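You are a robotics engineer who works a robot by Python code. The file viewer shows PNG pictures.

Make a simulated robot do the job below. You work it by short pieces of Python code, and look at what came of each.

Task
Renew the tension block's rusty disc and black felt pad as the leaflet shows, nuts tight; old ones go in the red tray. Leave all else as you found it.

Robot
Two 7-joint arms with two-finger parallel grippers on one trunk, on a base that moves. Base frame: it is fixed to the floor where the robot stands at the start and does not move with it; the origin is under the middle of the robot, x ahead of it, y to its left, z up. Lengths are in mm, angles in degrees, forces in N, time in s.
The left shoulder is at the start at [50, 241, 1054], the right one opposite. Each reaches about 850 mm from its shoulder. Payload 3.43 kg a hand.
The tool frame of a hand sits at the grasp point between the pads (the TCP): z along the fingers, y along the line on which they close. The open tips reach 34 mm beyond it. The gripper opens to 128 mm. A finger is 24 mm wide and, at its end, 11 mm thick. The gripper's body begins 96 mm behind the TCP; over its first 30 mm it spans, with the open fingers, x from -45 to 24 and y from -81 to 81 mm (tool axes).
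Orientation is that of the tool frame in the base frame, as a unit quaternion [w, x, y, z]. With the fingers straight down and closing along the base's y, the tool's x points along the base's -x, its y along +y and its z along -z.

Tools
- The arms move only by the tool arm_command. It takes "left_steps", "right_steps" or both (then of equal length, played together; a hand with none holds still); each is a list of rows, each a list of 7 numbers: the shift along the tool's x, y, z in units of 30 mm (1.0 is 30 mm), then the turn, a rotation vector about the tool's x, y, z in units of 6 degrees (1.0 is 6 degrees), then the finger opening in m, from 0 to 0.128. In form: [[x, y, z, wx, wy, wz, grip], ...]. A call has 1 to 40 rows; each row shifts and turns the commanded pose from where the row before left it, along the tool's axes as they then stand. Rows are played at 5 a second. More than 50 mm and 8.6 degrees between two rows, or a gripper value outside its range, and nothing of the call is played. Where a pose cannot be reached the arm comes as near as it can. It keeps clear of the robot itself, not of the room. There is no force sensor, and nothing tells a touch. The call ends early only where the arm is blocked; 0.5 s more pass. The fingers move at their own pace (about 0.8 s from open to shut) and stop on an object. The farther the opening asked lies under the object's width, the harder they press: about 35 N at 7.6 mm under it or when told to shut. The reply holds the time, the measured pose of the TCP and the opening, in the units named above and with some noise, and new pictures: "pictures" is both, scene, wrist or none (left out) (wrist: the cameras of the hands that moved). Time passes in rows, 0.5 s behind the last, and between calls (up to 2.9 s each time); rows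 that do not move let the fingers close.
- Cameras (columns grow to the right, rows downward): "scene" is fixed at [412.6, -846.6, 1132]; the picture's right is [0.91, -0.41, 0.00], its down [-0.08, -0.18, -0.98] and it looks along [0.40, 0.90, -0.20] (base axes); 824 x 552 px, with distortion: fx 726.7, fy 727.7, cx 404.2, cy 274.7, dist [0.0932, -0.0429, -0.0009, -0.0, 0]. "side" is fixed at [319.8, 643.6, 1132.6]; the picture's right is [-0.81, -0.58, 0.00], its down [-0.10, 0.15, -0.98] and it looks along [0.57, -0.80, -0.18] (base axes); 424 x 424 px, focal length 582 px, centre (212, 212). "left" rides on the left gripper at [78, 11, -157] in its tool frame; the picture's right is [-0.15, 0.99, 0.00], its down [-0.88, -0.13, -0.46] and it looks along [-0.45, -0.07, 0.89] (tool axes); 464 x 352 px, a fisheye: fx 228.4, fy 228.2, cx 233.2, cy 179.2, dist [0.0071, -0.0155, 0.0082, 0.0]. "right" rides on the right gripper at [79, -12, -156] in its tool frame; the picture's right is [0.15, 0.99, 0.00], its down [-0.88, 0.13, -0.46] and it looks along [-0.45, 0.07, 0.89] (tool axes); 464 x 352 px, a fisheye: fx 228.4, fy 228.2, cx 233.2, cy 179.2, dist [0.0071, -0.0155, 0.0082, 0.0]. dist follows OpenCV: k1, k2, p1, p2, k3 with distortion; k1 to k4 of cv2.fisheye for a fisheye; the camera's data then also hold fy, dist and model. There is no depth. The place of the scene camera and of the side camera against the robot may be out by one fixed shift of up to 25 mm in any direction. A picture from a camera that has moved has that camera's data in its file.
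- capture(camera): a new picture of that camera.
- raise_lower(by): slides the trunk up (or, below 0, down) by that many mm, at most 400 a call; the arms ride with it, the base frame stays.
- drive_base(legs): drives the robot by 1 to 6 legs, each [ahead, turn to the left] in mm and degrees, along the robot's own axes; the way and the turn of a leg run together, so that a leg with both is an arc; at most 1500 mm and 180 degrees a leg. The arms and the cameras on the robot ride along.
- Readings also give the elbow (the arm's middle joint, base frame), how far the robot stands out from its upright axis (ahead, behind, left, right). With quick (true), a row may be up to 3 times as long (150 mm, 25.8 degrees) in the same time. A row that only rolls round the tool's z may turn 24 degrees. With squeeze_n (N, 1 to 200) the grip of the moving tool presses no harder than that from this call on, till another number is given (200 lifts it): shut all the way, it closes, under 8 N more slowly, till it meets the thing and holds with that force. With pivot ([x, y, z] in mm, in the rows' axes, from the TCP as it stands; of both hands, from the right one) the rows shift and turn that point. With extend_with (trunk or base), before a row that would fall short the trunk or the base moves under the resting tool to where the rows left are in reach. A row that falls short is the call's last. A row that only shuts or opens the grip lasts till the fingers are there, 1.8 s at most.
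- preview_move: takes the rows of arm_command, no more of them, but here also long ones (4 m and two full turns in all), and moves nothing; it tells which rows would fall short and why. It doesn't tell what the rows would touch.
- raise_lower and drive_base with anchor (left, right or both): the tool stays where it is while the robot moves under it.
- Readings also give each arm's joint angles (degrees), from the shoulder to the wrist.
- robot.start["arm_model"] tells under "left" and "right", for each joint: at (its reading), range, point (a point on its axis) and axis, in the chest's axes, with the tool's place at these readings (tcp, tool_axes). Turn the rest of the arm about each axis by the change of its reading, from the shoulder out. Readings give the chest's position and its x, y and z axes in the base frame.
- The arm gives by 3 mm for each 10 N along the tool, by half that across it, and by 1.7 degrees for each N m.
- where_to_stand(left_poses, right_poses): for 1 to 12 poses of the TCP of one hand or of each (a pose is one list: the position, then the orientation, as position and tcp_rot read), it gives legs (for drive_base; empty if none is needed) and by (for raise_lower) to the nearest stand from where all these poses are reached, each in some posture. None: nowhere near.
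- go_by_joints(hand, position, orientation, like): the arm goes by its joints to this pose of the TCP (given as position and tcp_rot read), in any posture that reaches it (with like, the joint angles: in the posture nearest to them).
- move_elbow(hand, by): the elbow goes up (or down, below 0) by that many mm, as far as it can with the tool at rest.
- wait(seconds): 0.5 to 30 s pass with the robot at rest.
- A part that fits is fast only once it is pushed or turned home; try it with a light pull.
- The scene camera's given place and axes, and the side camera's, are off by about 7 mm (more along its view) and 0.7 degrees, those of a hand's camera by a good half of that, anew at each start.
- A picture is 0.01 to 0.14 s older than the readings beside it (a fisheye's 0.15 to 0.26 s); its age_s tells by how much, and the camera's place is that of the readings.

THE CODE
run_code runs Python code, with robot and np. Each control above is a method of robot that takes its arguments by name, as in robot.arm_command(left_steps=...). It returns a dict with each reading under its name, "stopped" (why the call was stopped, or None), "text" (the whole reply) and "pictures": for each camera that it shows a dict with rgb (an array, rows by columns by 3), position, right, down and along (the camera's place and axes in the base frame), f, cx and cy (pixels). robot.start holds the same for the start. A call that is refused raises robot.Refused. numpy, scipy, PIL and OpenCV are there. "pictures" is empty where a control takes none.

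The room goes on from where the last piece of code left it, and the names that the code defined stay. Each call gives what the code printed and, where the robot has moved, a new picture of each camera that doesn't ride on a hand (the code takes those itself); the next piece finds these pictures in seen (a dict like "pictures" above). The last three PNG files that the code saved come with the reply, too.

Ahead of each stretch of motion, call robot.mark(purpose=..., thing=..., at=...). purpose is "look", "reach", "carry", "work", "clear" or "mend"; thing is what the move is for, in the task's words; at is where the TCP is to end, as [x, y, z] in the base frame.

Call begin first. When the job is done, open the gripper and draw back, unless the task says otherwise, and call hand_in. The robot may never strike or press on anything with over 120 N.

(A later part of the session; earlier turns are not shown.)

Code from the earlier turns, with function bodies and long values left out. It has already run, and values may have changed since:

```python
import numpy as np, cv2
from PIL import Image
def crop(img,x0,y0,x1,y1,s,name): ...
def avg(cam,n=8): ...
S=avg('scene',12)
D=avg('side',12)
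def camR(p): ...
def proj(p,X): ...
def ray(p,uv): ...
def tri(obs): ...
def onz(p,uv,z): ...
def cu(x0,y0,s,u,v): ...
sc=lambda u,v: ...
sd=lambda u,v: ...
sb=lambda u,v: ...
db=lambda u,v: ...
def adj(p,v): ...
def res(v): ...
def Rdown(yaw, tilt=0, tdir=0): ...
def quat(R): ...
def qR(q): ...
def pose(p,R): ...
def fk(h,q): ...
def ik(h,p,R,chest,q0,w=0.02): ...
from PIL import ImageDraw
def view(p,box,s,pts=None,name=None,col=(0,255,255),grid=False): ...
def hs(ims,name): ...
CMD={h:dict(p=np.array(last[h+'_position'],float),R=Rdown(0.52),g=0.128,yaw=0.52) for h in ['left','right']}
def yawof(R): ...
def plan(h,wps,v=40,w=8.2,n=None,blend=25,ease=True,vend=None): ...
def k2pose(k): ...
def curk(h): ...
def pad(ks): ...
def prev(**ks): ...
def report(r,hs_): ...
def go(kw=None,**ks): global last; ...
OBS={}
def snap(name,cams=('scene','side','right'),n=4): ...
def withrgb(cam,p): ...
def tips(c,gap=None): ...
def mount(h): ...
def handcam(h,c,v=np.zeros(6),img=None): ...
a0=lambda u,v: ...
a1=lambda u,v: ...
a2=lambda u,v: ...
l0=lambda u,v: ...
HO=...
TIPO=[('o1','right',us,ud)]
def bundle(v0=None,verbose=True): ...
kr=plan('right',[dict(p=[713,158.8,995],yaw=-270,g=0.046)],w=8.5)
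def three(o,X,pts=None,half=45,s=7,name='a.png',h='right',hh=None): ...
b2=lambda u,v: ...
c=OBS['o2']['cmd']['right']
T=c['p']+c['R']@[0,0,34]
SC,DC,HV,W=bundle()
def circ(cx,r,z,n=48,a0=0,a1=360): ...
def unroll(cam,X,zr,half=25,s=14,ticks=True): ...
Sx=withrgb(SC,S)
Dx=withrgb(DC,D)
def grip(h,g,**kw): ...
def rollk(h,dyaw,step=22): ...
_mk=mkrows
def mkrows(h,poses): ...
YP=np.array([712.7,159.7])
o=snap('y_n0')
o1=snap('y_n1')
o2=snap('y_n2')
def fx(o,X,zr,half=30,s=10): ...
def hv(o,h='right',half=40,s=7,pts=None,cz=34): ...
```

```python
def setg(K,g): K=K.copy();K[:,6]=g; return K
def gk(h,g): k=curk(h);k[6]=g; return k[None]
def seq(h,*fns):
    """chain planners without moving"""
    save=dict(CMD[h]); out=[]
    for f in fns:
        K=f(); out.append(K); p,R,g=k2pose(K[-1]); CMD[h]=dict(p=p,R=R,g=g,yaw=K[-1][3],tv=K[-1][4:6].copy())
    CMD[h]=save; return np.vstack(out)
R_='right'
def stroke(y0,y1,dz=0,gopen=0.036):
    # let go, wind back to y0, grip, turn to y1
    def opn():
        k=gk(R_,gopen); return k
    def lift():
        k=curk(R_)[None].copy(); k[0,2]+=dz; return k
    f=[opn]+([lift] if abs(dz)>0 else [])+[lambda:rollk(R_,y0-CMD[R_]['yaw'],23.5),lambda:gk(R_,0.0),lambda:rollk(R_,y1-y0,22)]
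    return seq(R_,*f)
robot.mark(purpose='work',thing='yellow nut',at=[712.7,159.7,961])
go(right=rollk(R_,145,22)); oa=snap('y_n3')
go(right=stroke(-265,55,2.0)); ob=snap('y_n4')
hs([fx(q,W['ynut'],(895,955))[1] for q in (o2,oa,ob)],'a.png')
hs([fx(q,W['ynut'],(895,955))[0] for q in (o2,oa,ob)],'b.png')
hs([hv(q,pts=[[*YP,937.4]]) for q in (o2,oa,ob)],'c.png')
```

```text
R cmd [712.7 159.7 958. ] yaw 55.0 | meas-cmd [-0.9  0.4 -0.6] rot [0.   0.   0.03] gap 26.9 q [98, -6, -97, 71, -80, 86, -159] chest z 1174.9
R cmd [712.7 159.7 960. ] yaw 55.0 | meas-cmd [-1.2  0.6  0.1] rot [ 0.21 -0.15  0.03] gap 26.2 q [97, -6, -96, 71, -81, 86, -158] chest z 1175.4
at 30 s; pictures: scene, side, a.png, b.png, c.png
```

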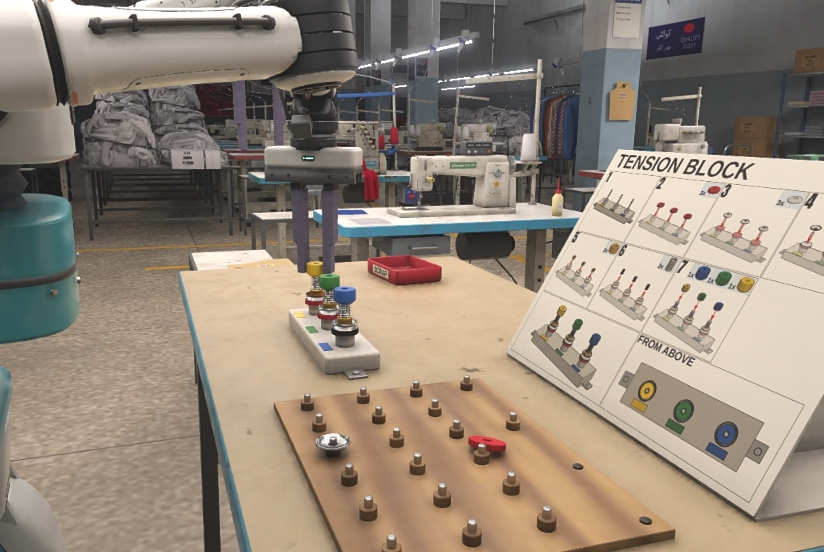

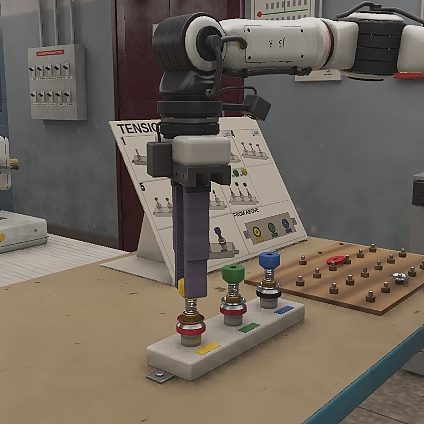

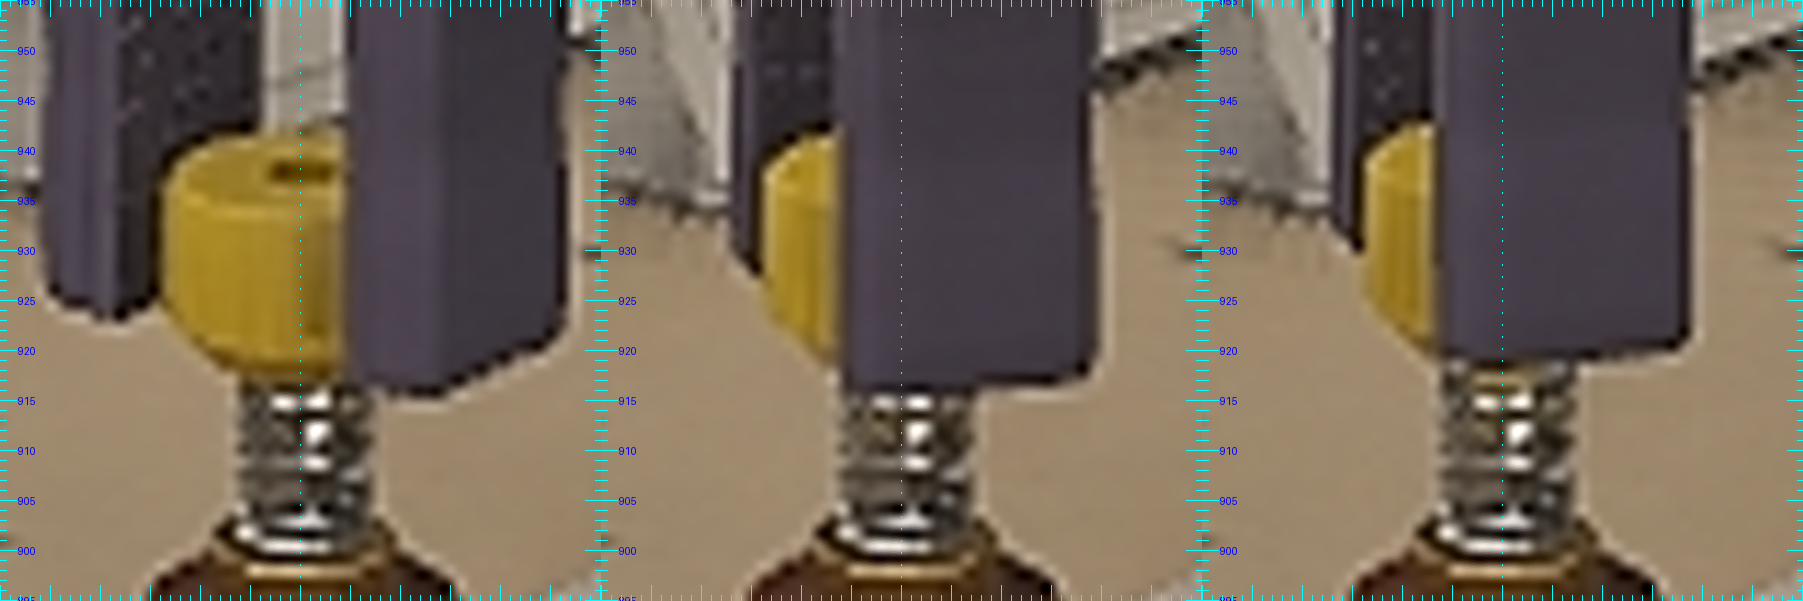

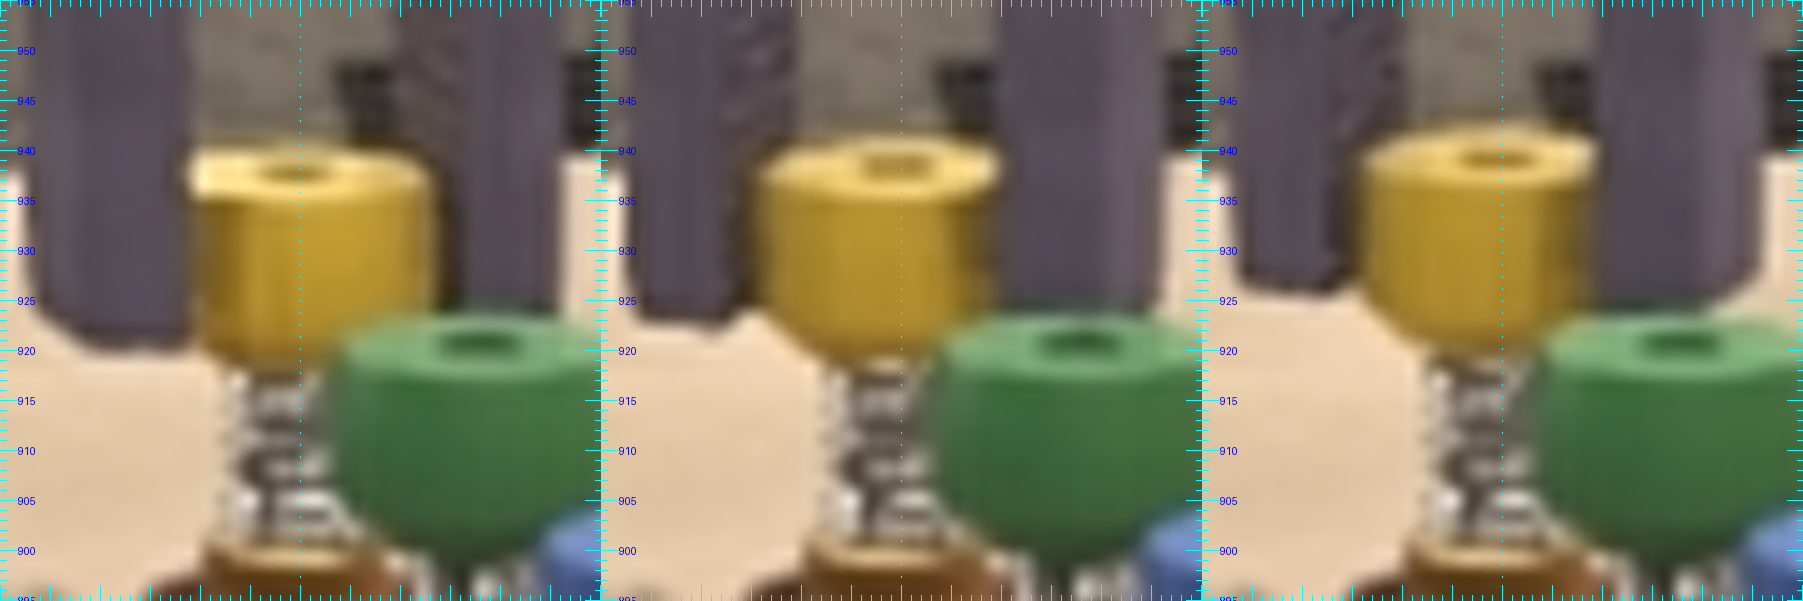

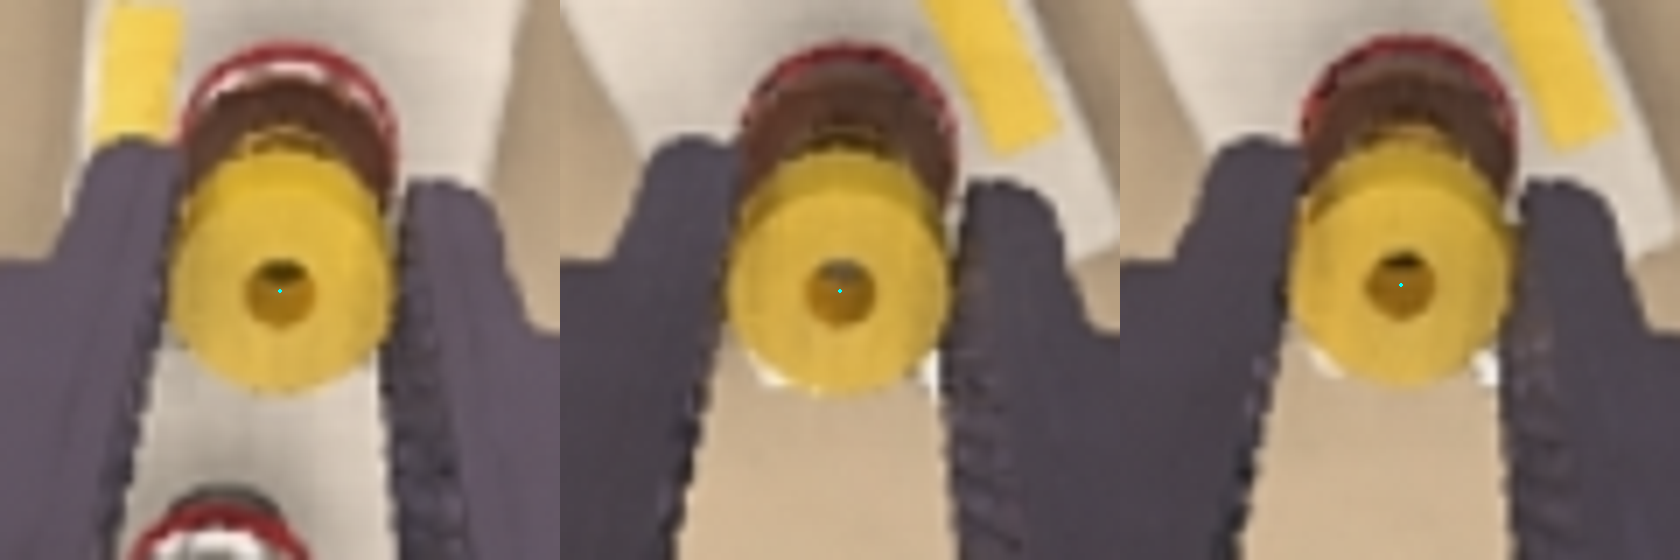

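```python
go(right=plan(R_,[dict(dz=3)],v=1.5)); oc=snap('y_n5')
hs([fx(q,W['ynut'],(895,955))[0] for q in (ob,oc)]+[fx(oc,W['ynut'],(895,955))[1]],'b.png')
```

```text
R cmd [712.7 159.7 963. ] yaw 55.0 | meas-cmd [-1.1  0.6 -2.9] rot [ 0.15 -0.05  0.03] gap 26.2 q [97, -6, -96, 71, -81, 86, -158] chest z 1175.3
at 30 s; pictures: scene, side, b.png
```

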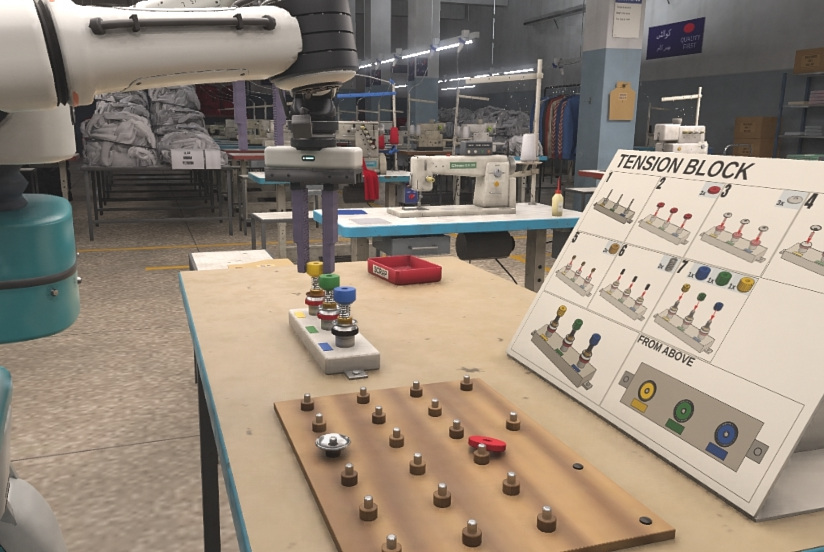

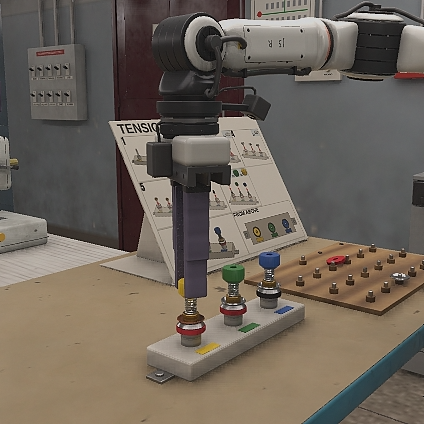

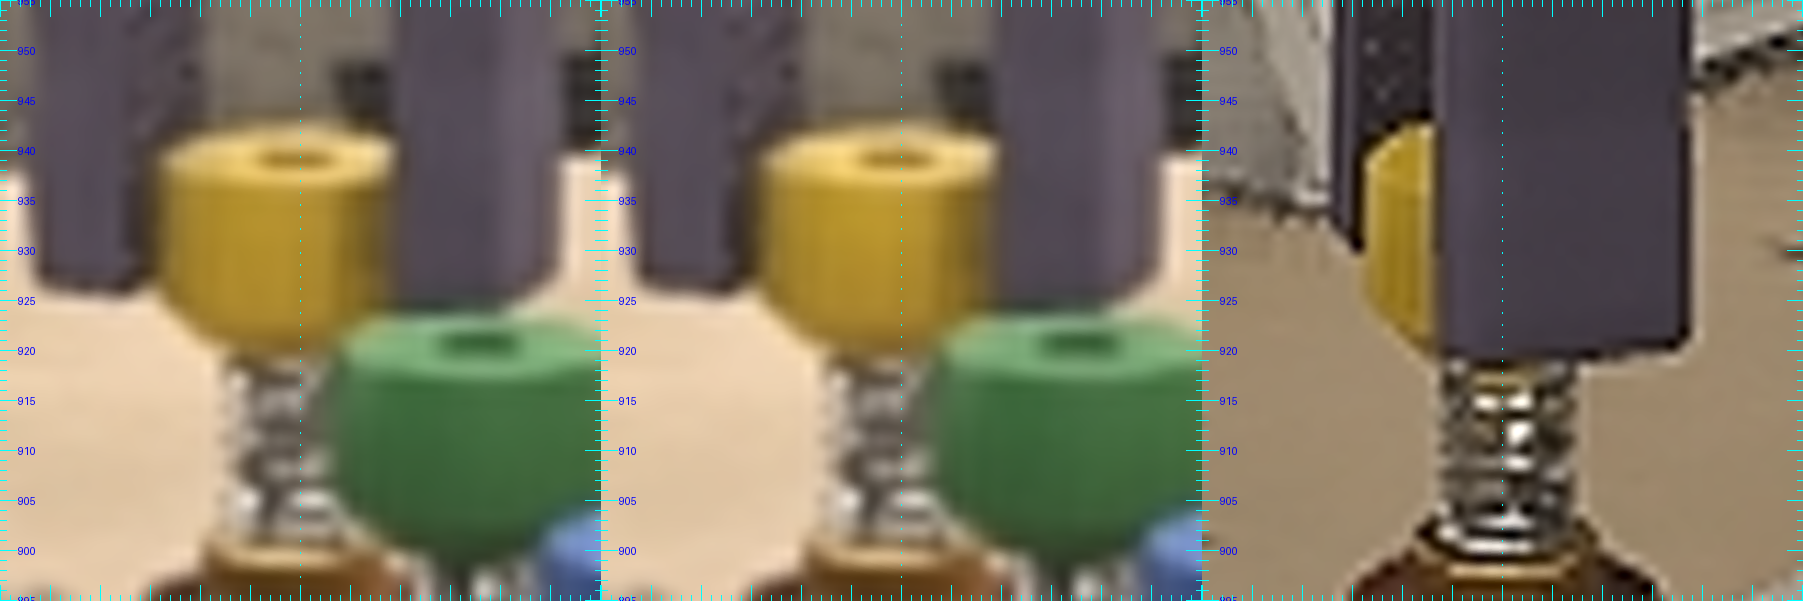

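```python
def zk(h,z,g=None):
    k=curk(h)[None].copy(); k[0,2]=z
    if g is not None:k[0,6]=g
    return k
K=seq(R_,lambda:zk(R_,960,0.036),lambda:rollk(R_,-265-CMD[R_]['yaw'],23.5),lambda:gk(R_,0.0),lambda:zk(R_,963),lambda:rollk(R_,180,22))
go(right=K); od=snap('y_n6')
hs([fx(q,W['ynut'],(895,955))[0] for q in (oc,od)]+[fx(od,W['ynut'],(895,955))[1]],'b.png')
```

```text
R cmd [712.7 159.7 963. ] yaw -85.0 | meas-cmd [-1.4  0.5 -4.4] rot [-0.18  0.32  0.35] gap 26.9 q [103, -7, -104, 71, -72, 80, -20] chest z 1174.0
at 37 s; pictures: scene, side, b.png
```

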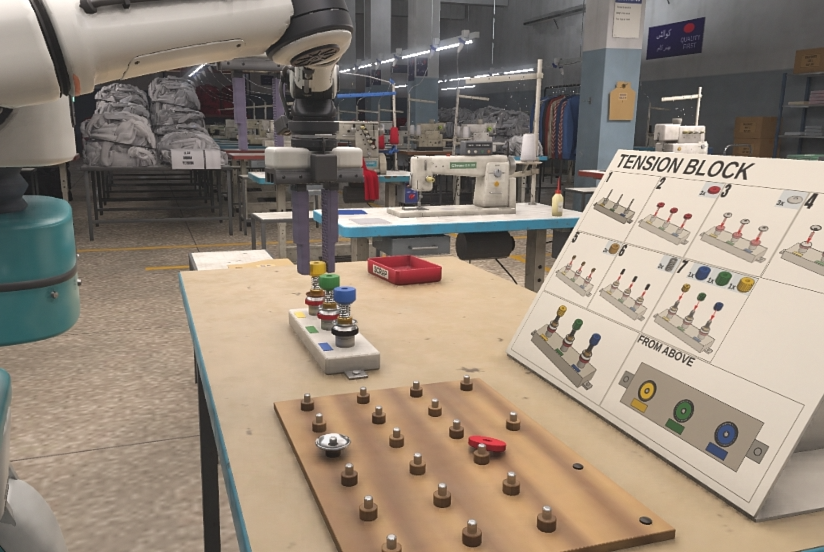

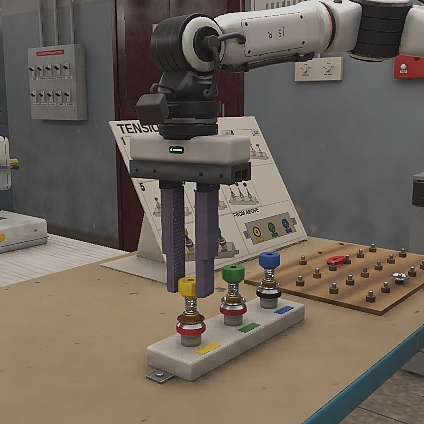

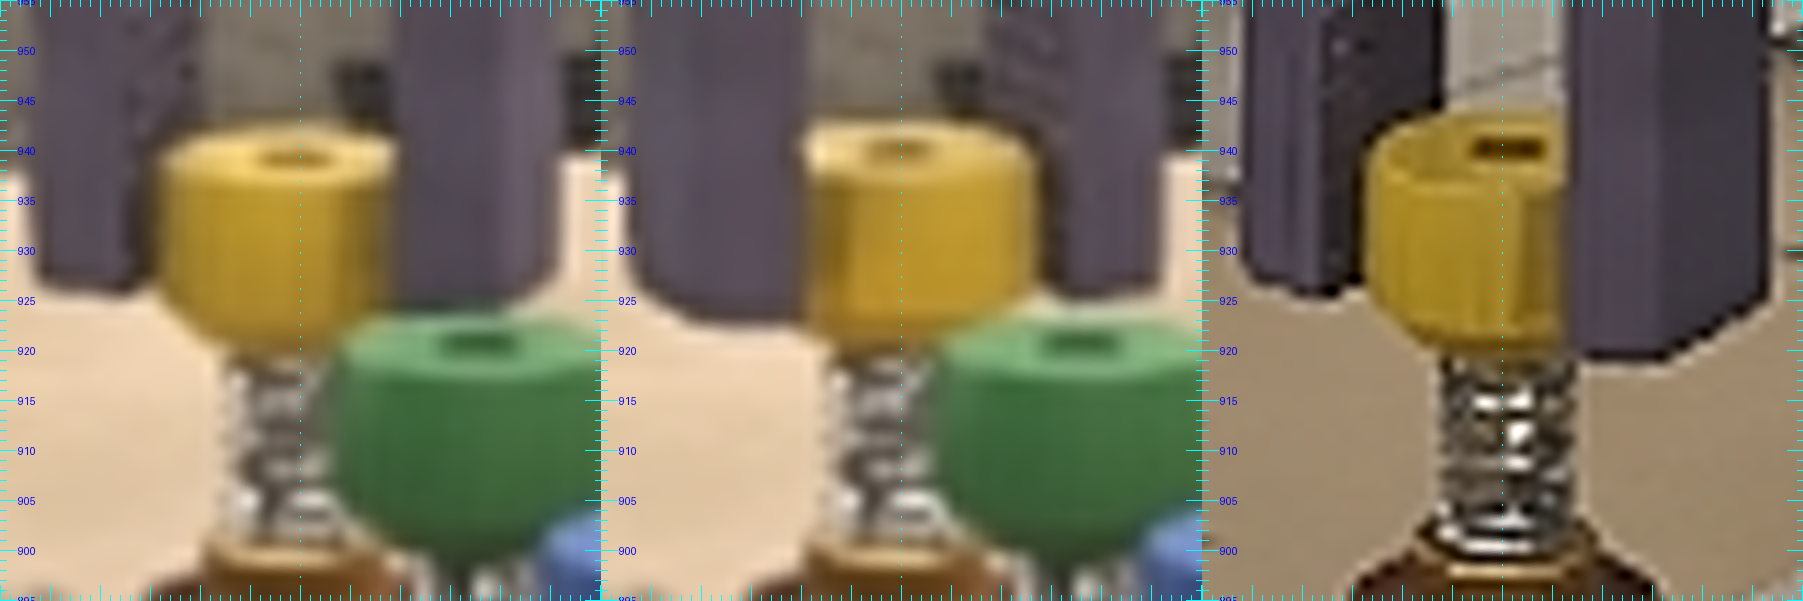

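```python
go(right=rollk(R_,140,22)); oe=snap('y_n7')
hs([fx(q,W['ynut'],(895,955))[0] for q in (od,oe)]+[fx(oe,W['ynut'],(895,955))[1]],'b.png')
```

```text
R cmd [712.7 159.7 963. ] yaw 55.0 | meas-cmd [-1.7  0.1 -3.9] rot [-0.2  -0.11  0.03] gap 26.9 q [97, -6, -96, 71, -81, 86, -158] chest z 1175.9
at 39 s; pictures: scene, side, b.png
```

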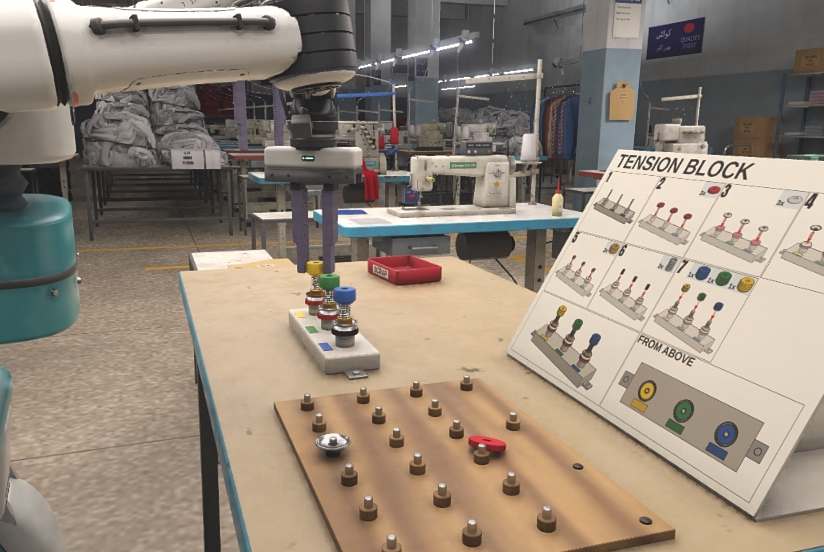

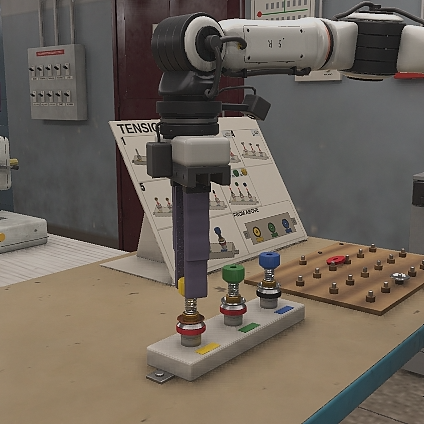

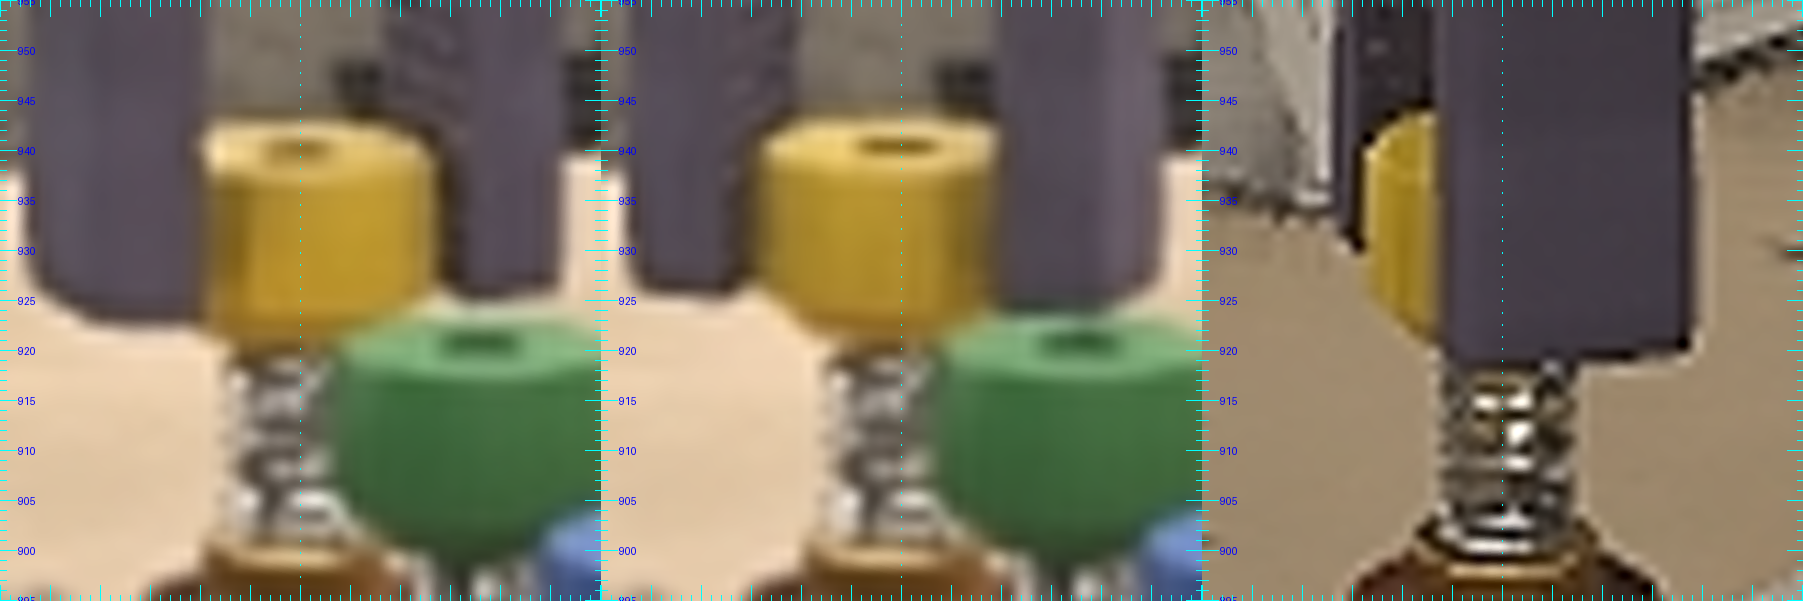

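```python
def halfstroke(zg):
    return seq(R_,lambda:zk(R_,zg,0.036),lambda:rollk(R_,-265-CMD[R_]['yaw'],23.5),lambda:gk(R_,0.0),lambda:zk(R_,zg+3),lambda:rollk(R_,180,22))
go(right=halfstroke(961.5)); of=snap('y_n8')
hs([fx(q,W['ynut'],(895,955))[0] for q in (oe,of)]+[fx(of,W['ynut'],(895,955))[1]],'b.png')
```

```text
R cmd [712.7 159.7 964.5] yaw -85.0 | meas-cmd [-1.5  0.3 -3.1] rot [ 0.    0.   -0.06] gap 26.7 q [103, -7, -104, 71, -73, 80, -19] chest z 1178.3
at 46 s; pictures: scene, side, b.png
```

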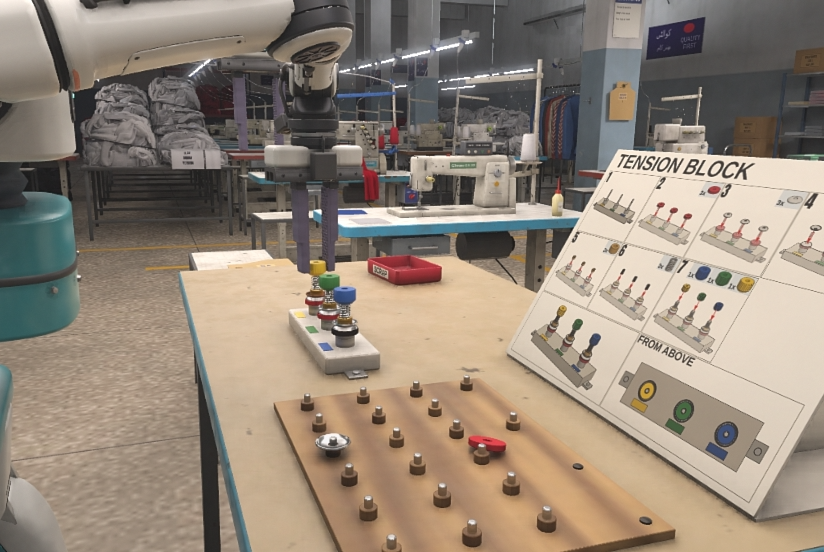

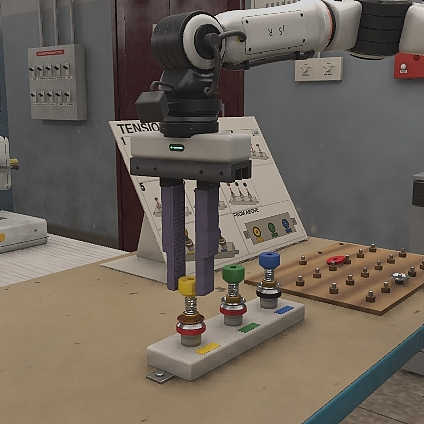

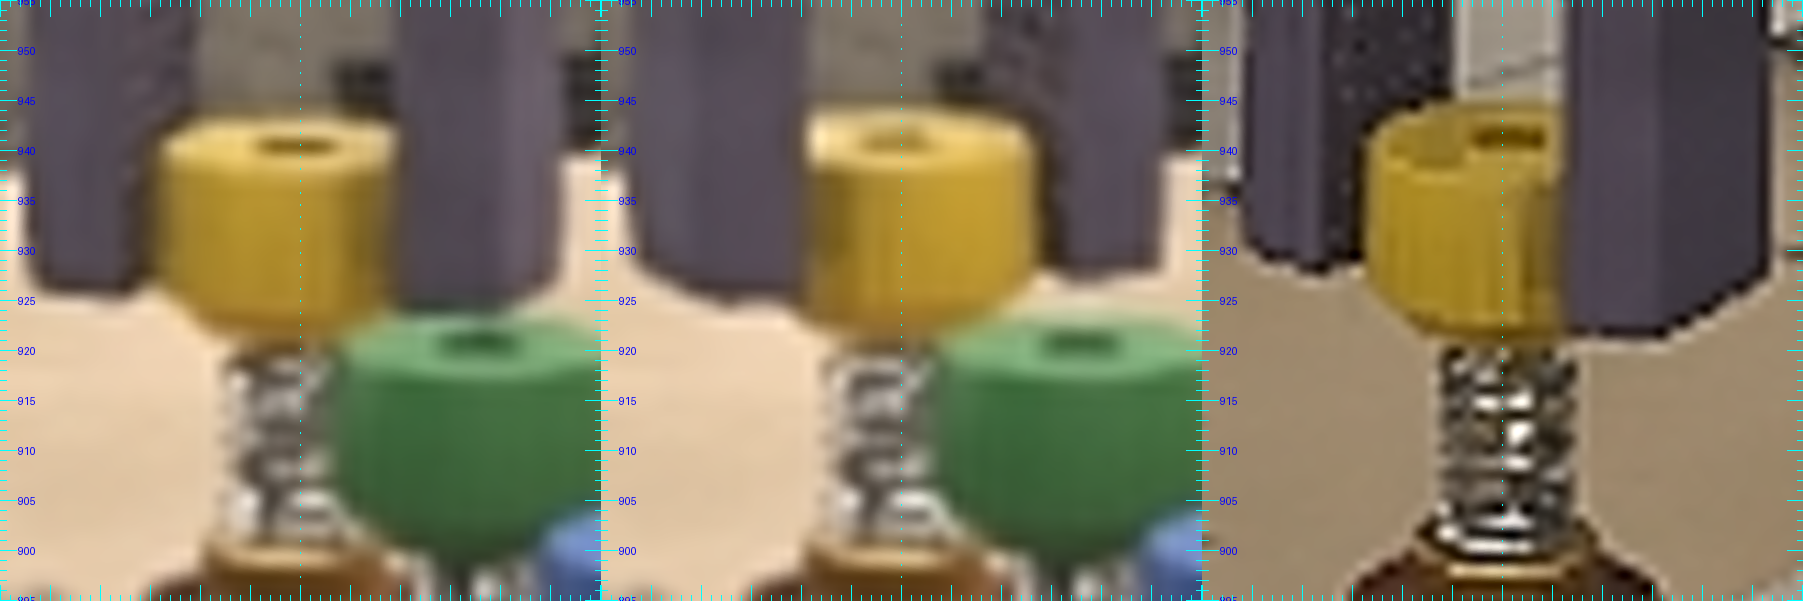

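```python
go(right=rollk(R_,140,22)); og=snap('y_n9')
hs([fx(q,W['ynut'],(895,955))[0] for q in (of,og)]+[fx(og,W['ynut'],(895,955))[1]],'b.png')
```

```text
R cmd [712.7 159.7 964.5] yaw 55.0 | meas-cmd [-1.5  0.1 -2.6] rot [0.   0.   0.13] gap 26.7 q [97, -6, -95, 71, -82, 87, -158] chest z 1178.3
at 48 s; pictures: scene, side, b.png
```

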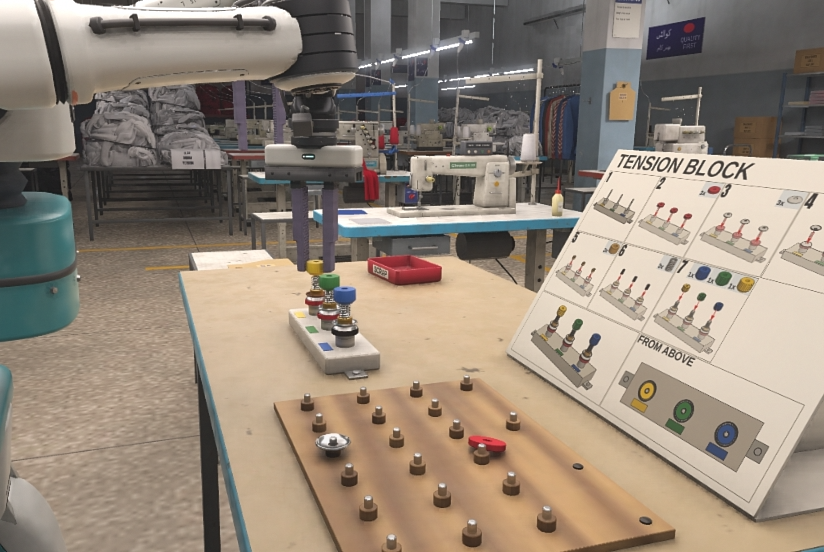

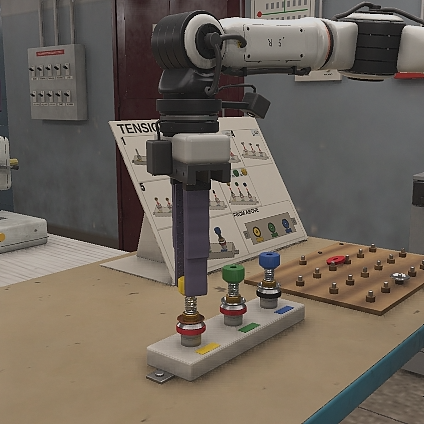

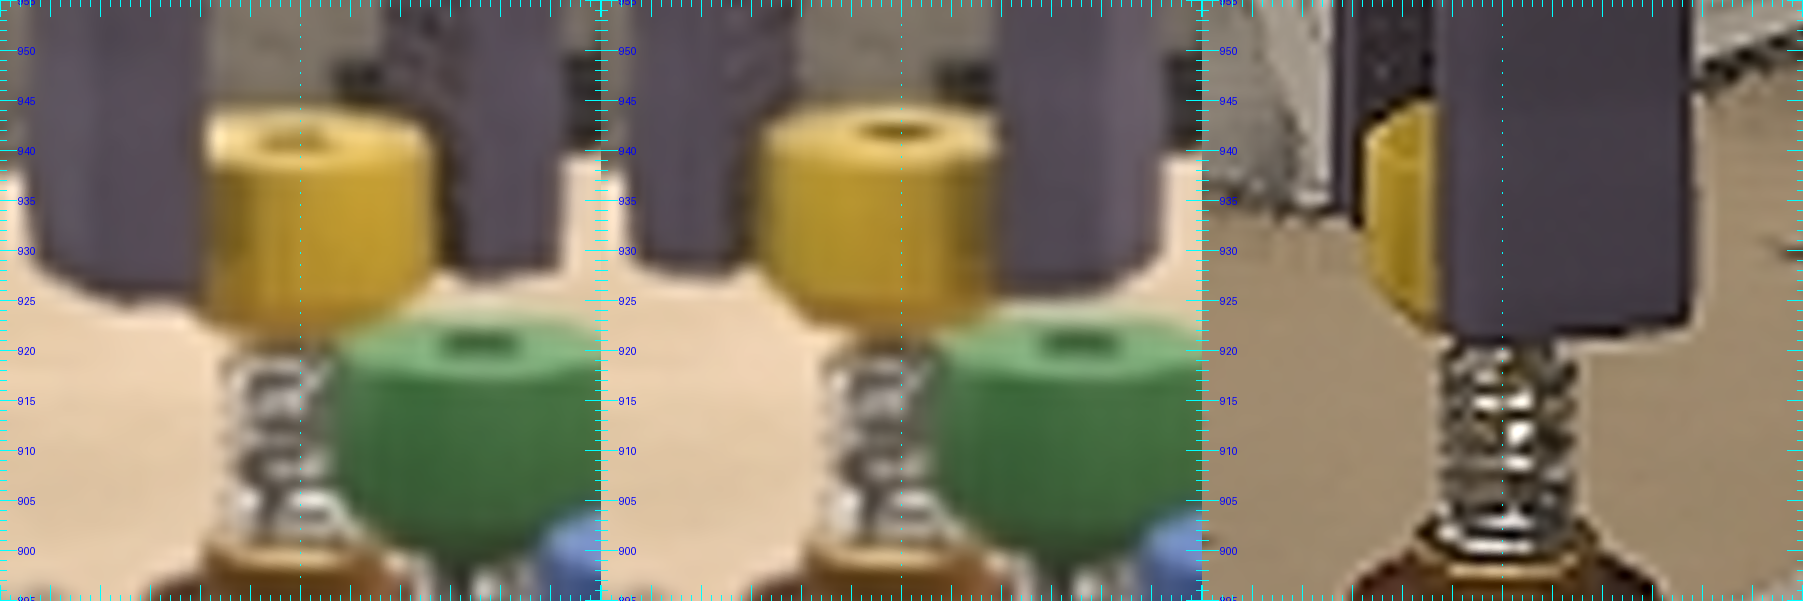

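```python
go(right=halfstroke(962.5)); oh=snap('y_n10')
hs([fx(q,W['ynut'],(895,955))[0] for q in (og,oh)]+[fx(oh,W['ynut'],(895,955))[1]],'b.png')
```

```text
R cmd [712.7 159.7 965.5] yaw -85.0 | meas-cmd [-2.6 -0.1 -0.9] rot [-0.17  0.15 -0.22] gap 26.4 q [103, -7, -102, 71, -73, 82, -19] chest z 1175.5
at 55 s; pictures: scene, side, b.png
```

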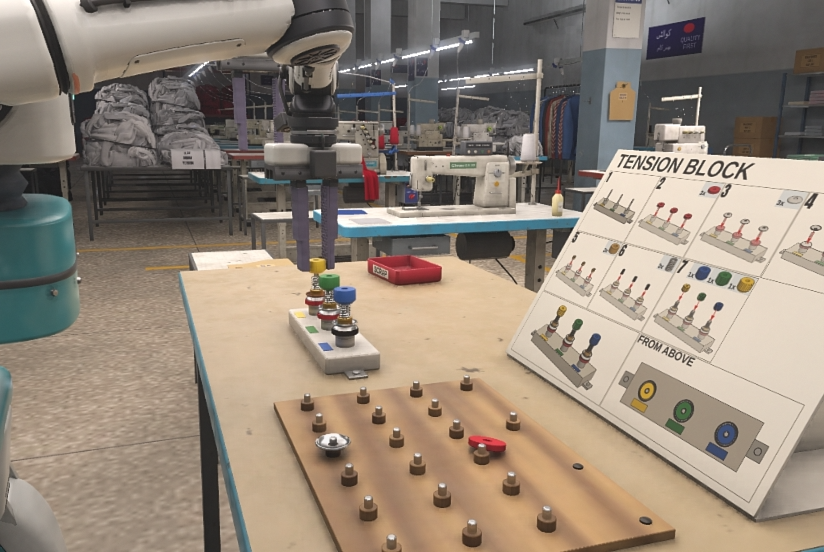

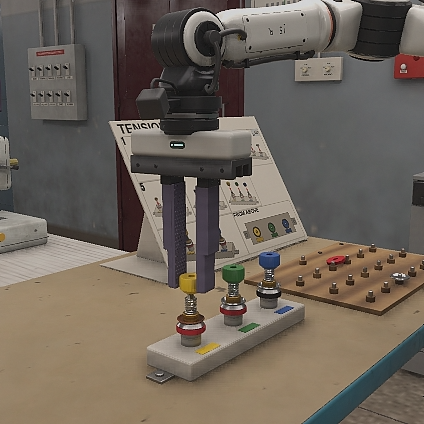

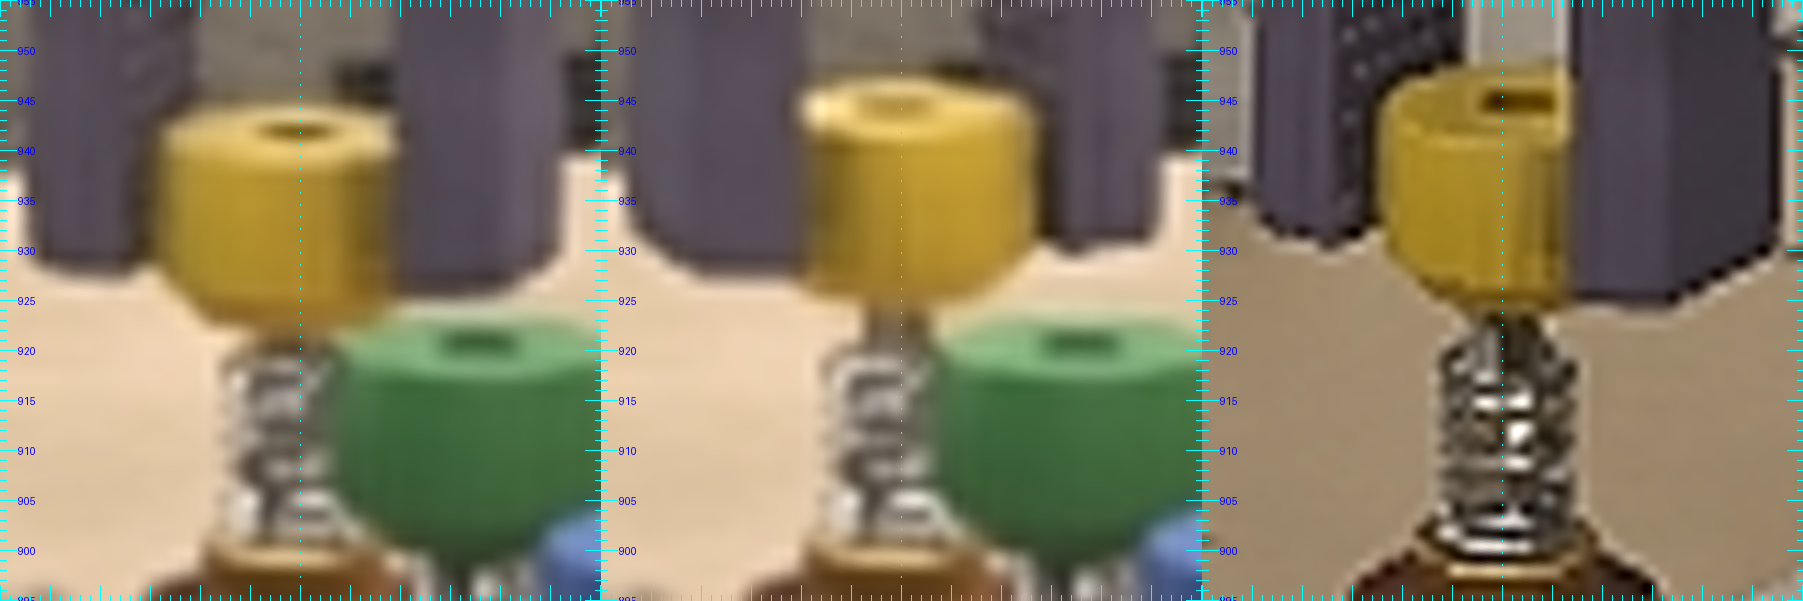

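```python
def carry(h,xy,z,zs,g=None,yaw=None,v=40,blend=22,up=None):
    c=CMD[h]; w1=dict(p=[c['p'][0],c['p'][1],up or zs]); w2=dict(p=[xy[0],xy[1],zs]); w3=dict(p=[xy[0],xy[1],z])
    if g is not None: w2['g']=g
    if yaw is not None: w2['yaw']=yaw
    return plan(h,[w1,w2,w3],v=v,blend=blend)
PG={k:W[k][:2].copy() for k in W if k[0]=='p' and k!='pad'}
robot.mark(purpose='carry',thing='yellow nut',at=[*PG['p20'].round(1),897])
K=plan(R_,[dict(p=[*YP,1005],blend=20),dict(p=[722,-70,1005],blend=50),dict(p=[*(PG['p20']+[1.0,0]),945],blend=20),dict(p=[*(PG['p20']+[1.0,0]),912])],v=38)
print(K[:,:3].round(0).tolist())
go(right=K); o=snap('y_n11')
def look(o,X,zr,half=24,s=12,pts=None,h='right',name='a.png',hh=50,hs_=6):
    ims=fx(o,X,zr,half,s)
    if h in o: ims.append(hv(o,h,hh,hs_,pts))
    hs(ims,name)
look(o,W['p20'],(845,895),pts=np.array([W[k] for k in PG]),hh=60,hs_=6)
```

```text
[[713.0, 160.0, 978.0], [713.0, 152.0, 1002.0], [714.0, 117.0, 1005.0], [716.0, 82.0, 1005.0], [717.0, 46.0, 1005.0], [719.0, 11.0, 1005.0], [720.0, -25.0, 1005.0], [722.0, -60.0, 1000.0], [725.0, -92.0, 987.0], [728.0, -122.0, 967.0], [730.0, -148.0, 943.0], [731.0, -151.0, 921.0], [731.0, -151.0, 912.0]]
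R cmd [ 730.9 -151.4  912. ] yaw -85.0 | meas-cmd [-3.7  0.7 -2.8] rot [ 0.16  0.01 -0.22] gap 26.4 q [101, 45, -110, 103, -85, 76, -38] chest z 1175.6
at 58 s; pictures: scene, side, a.png
```

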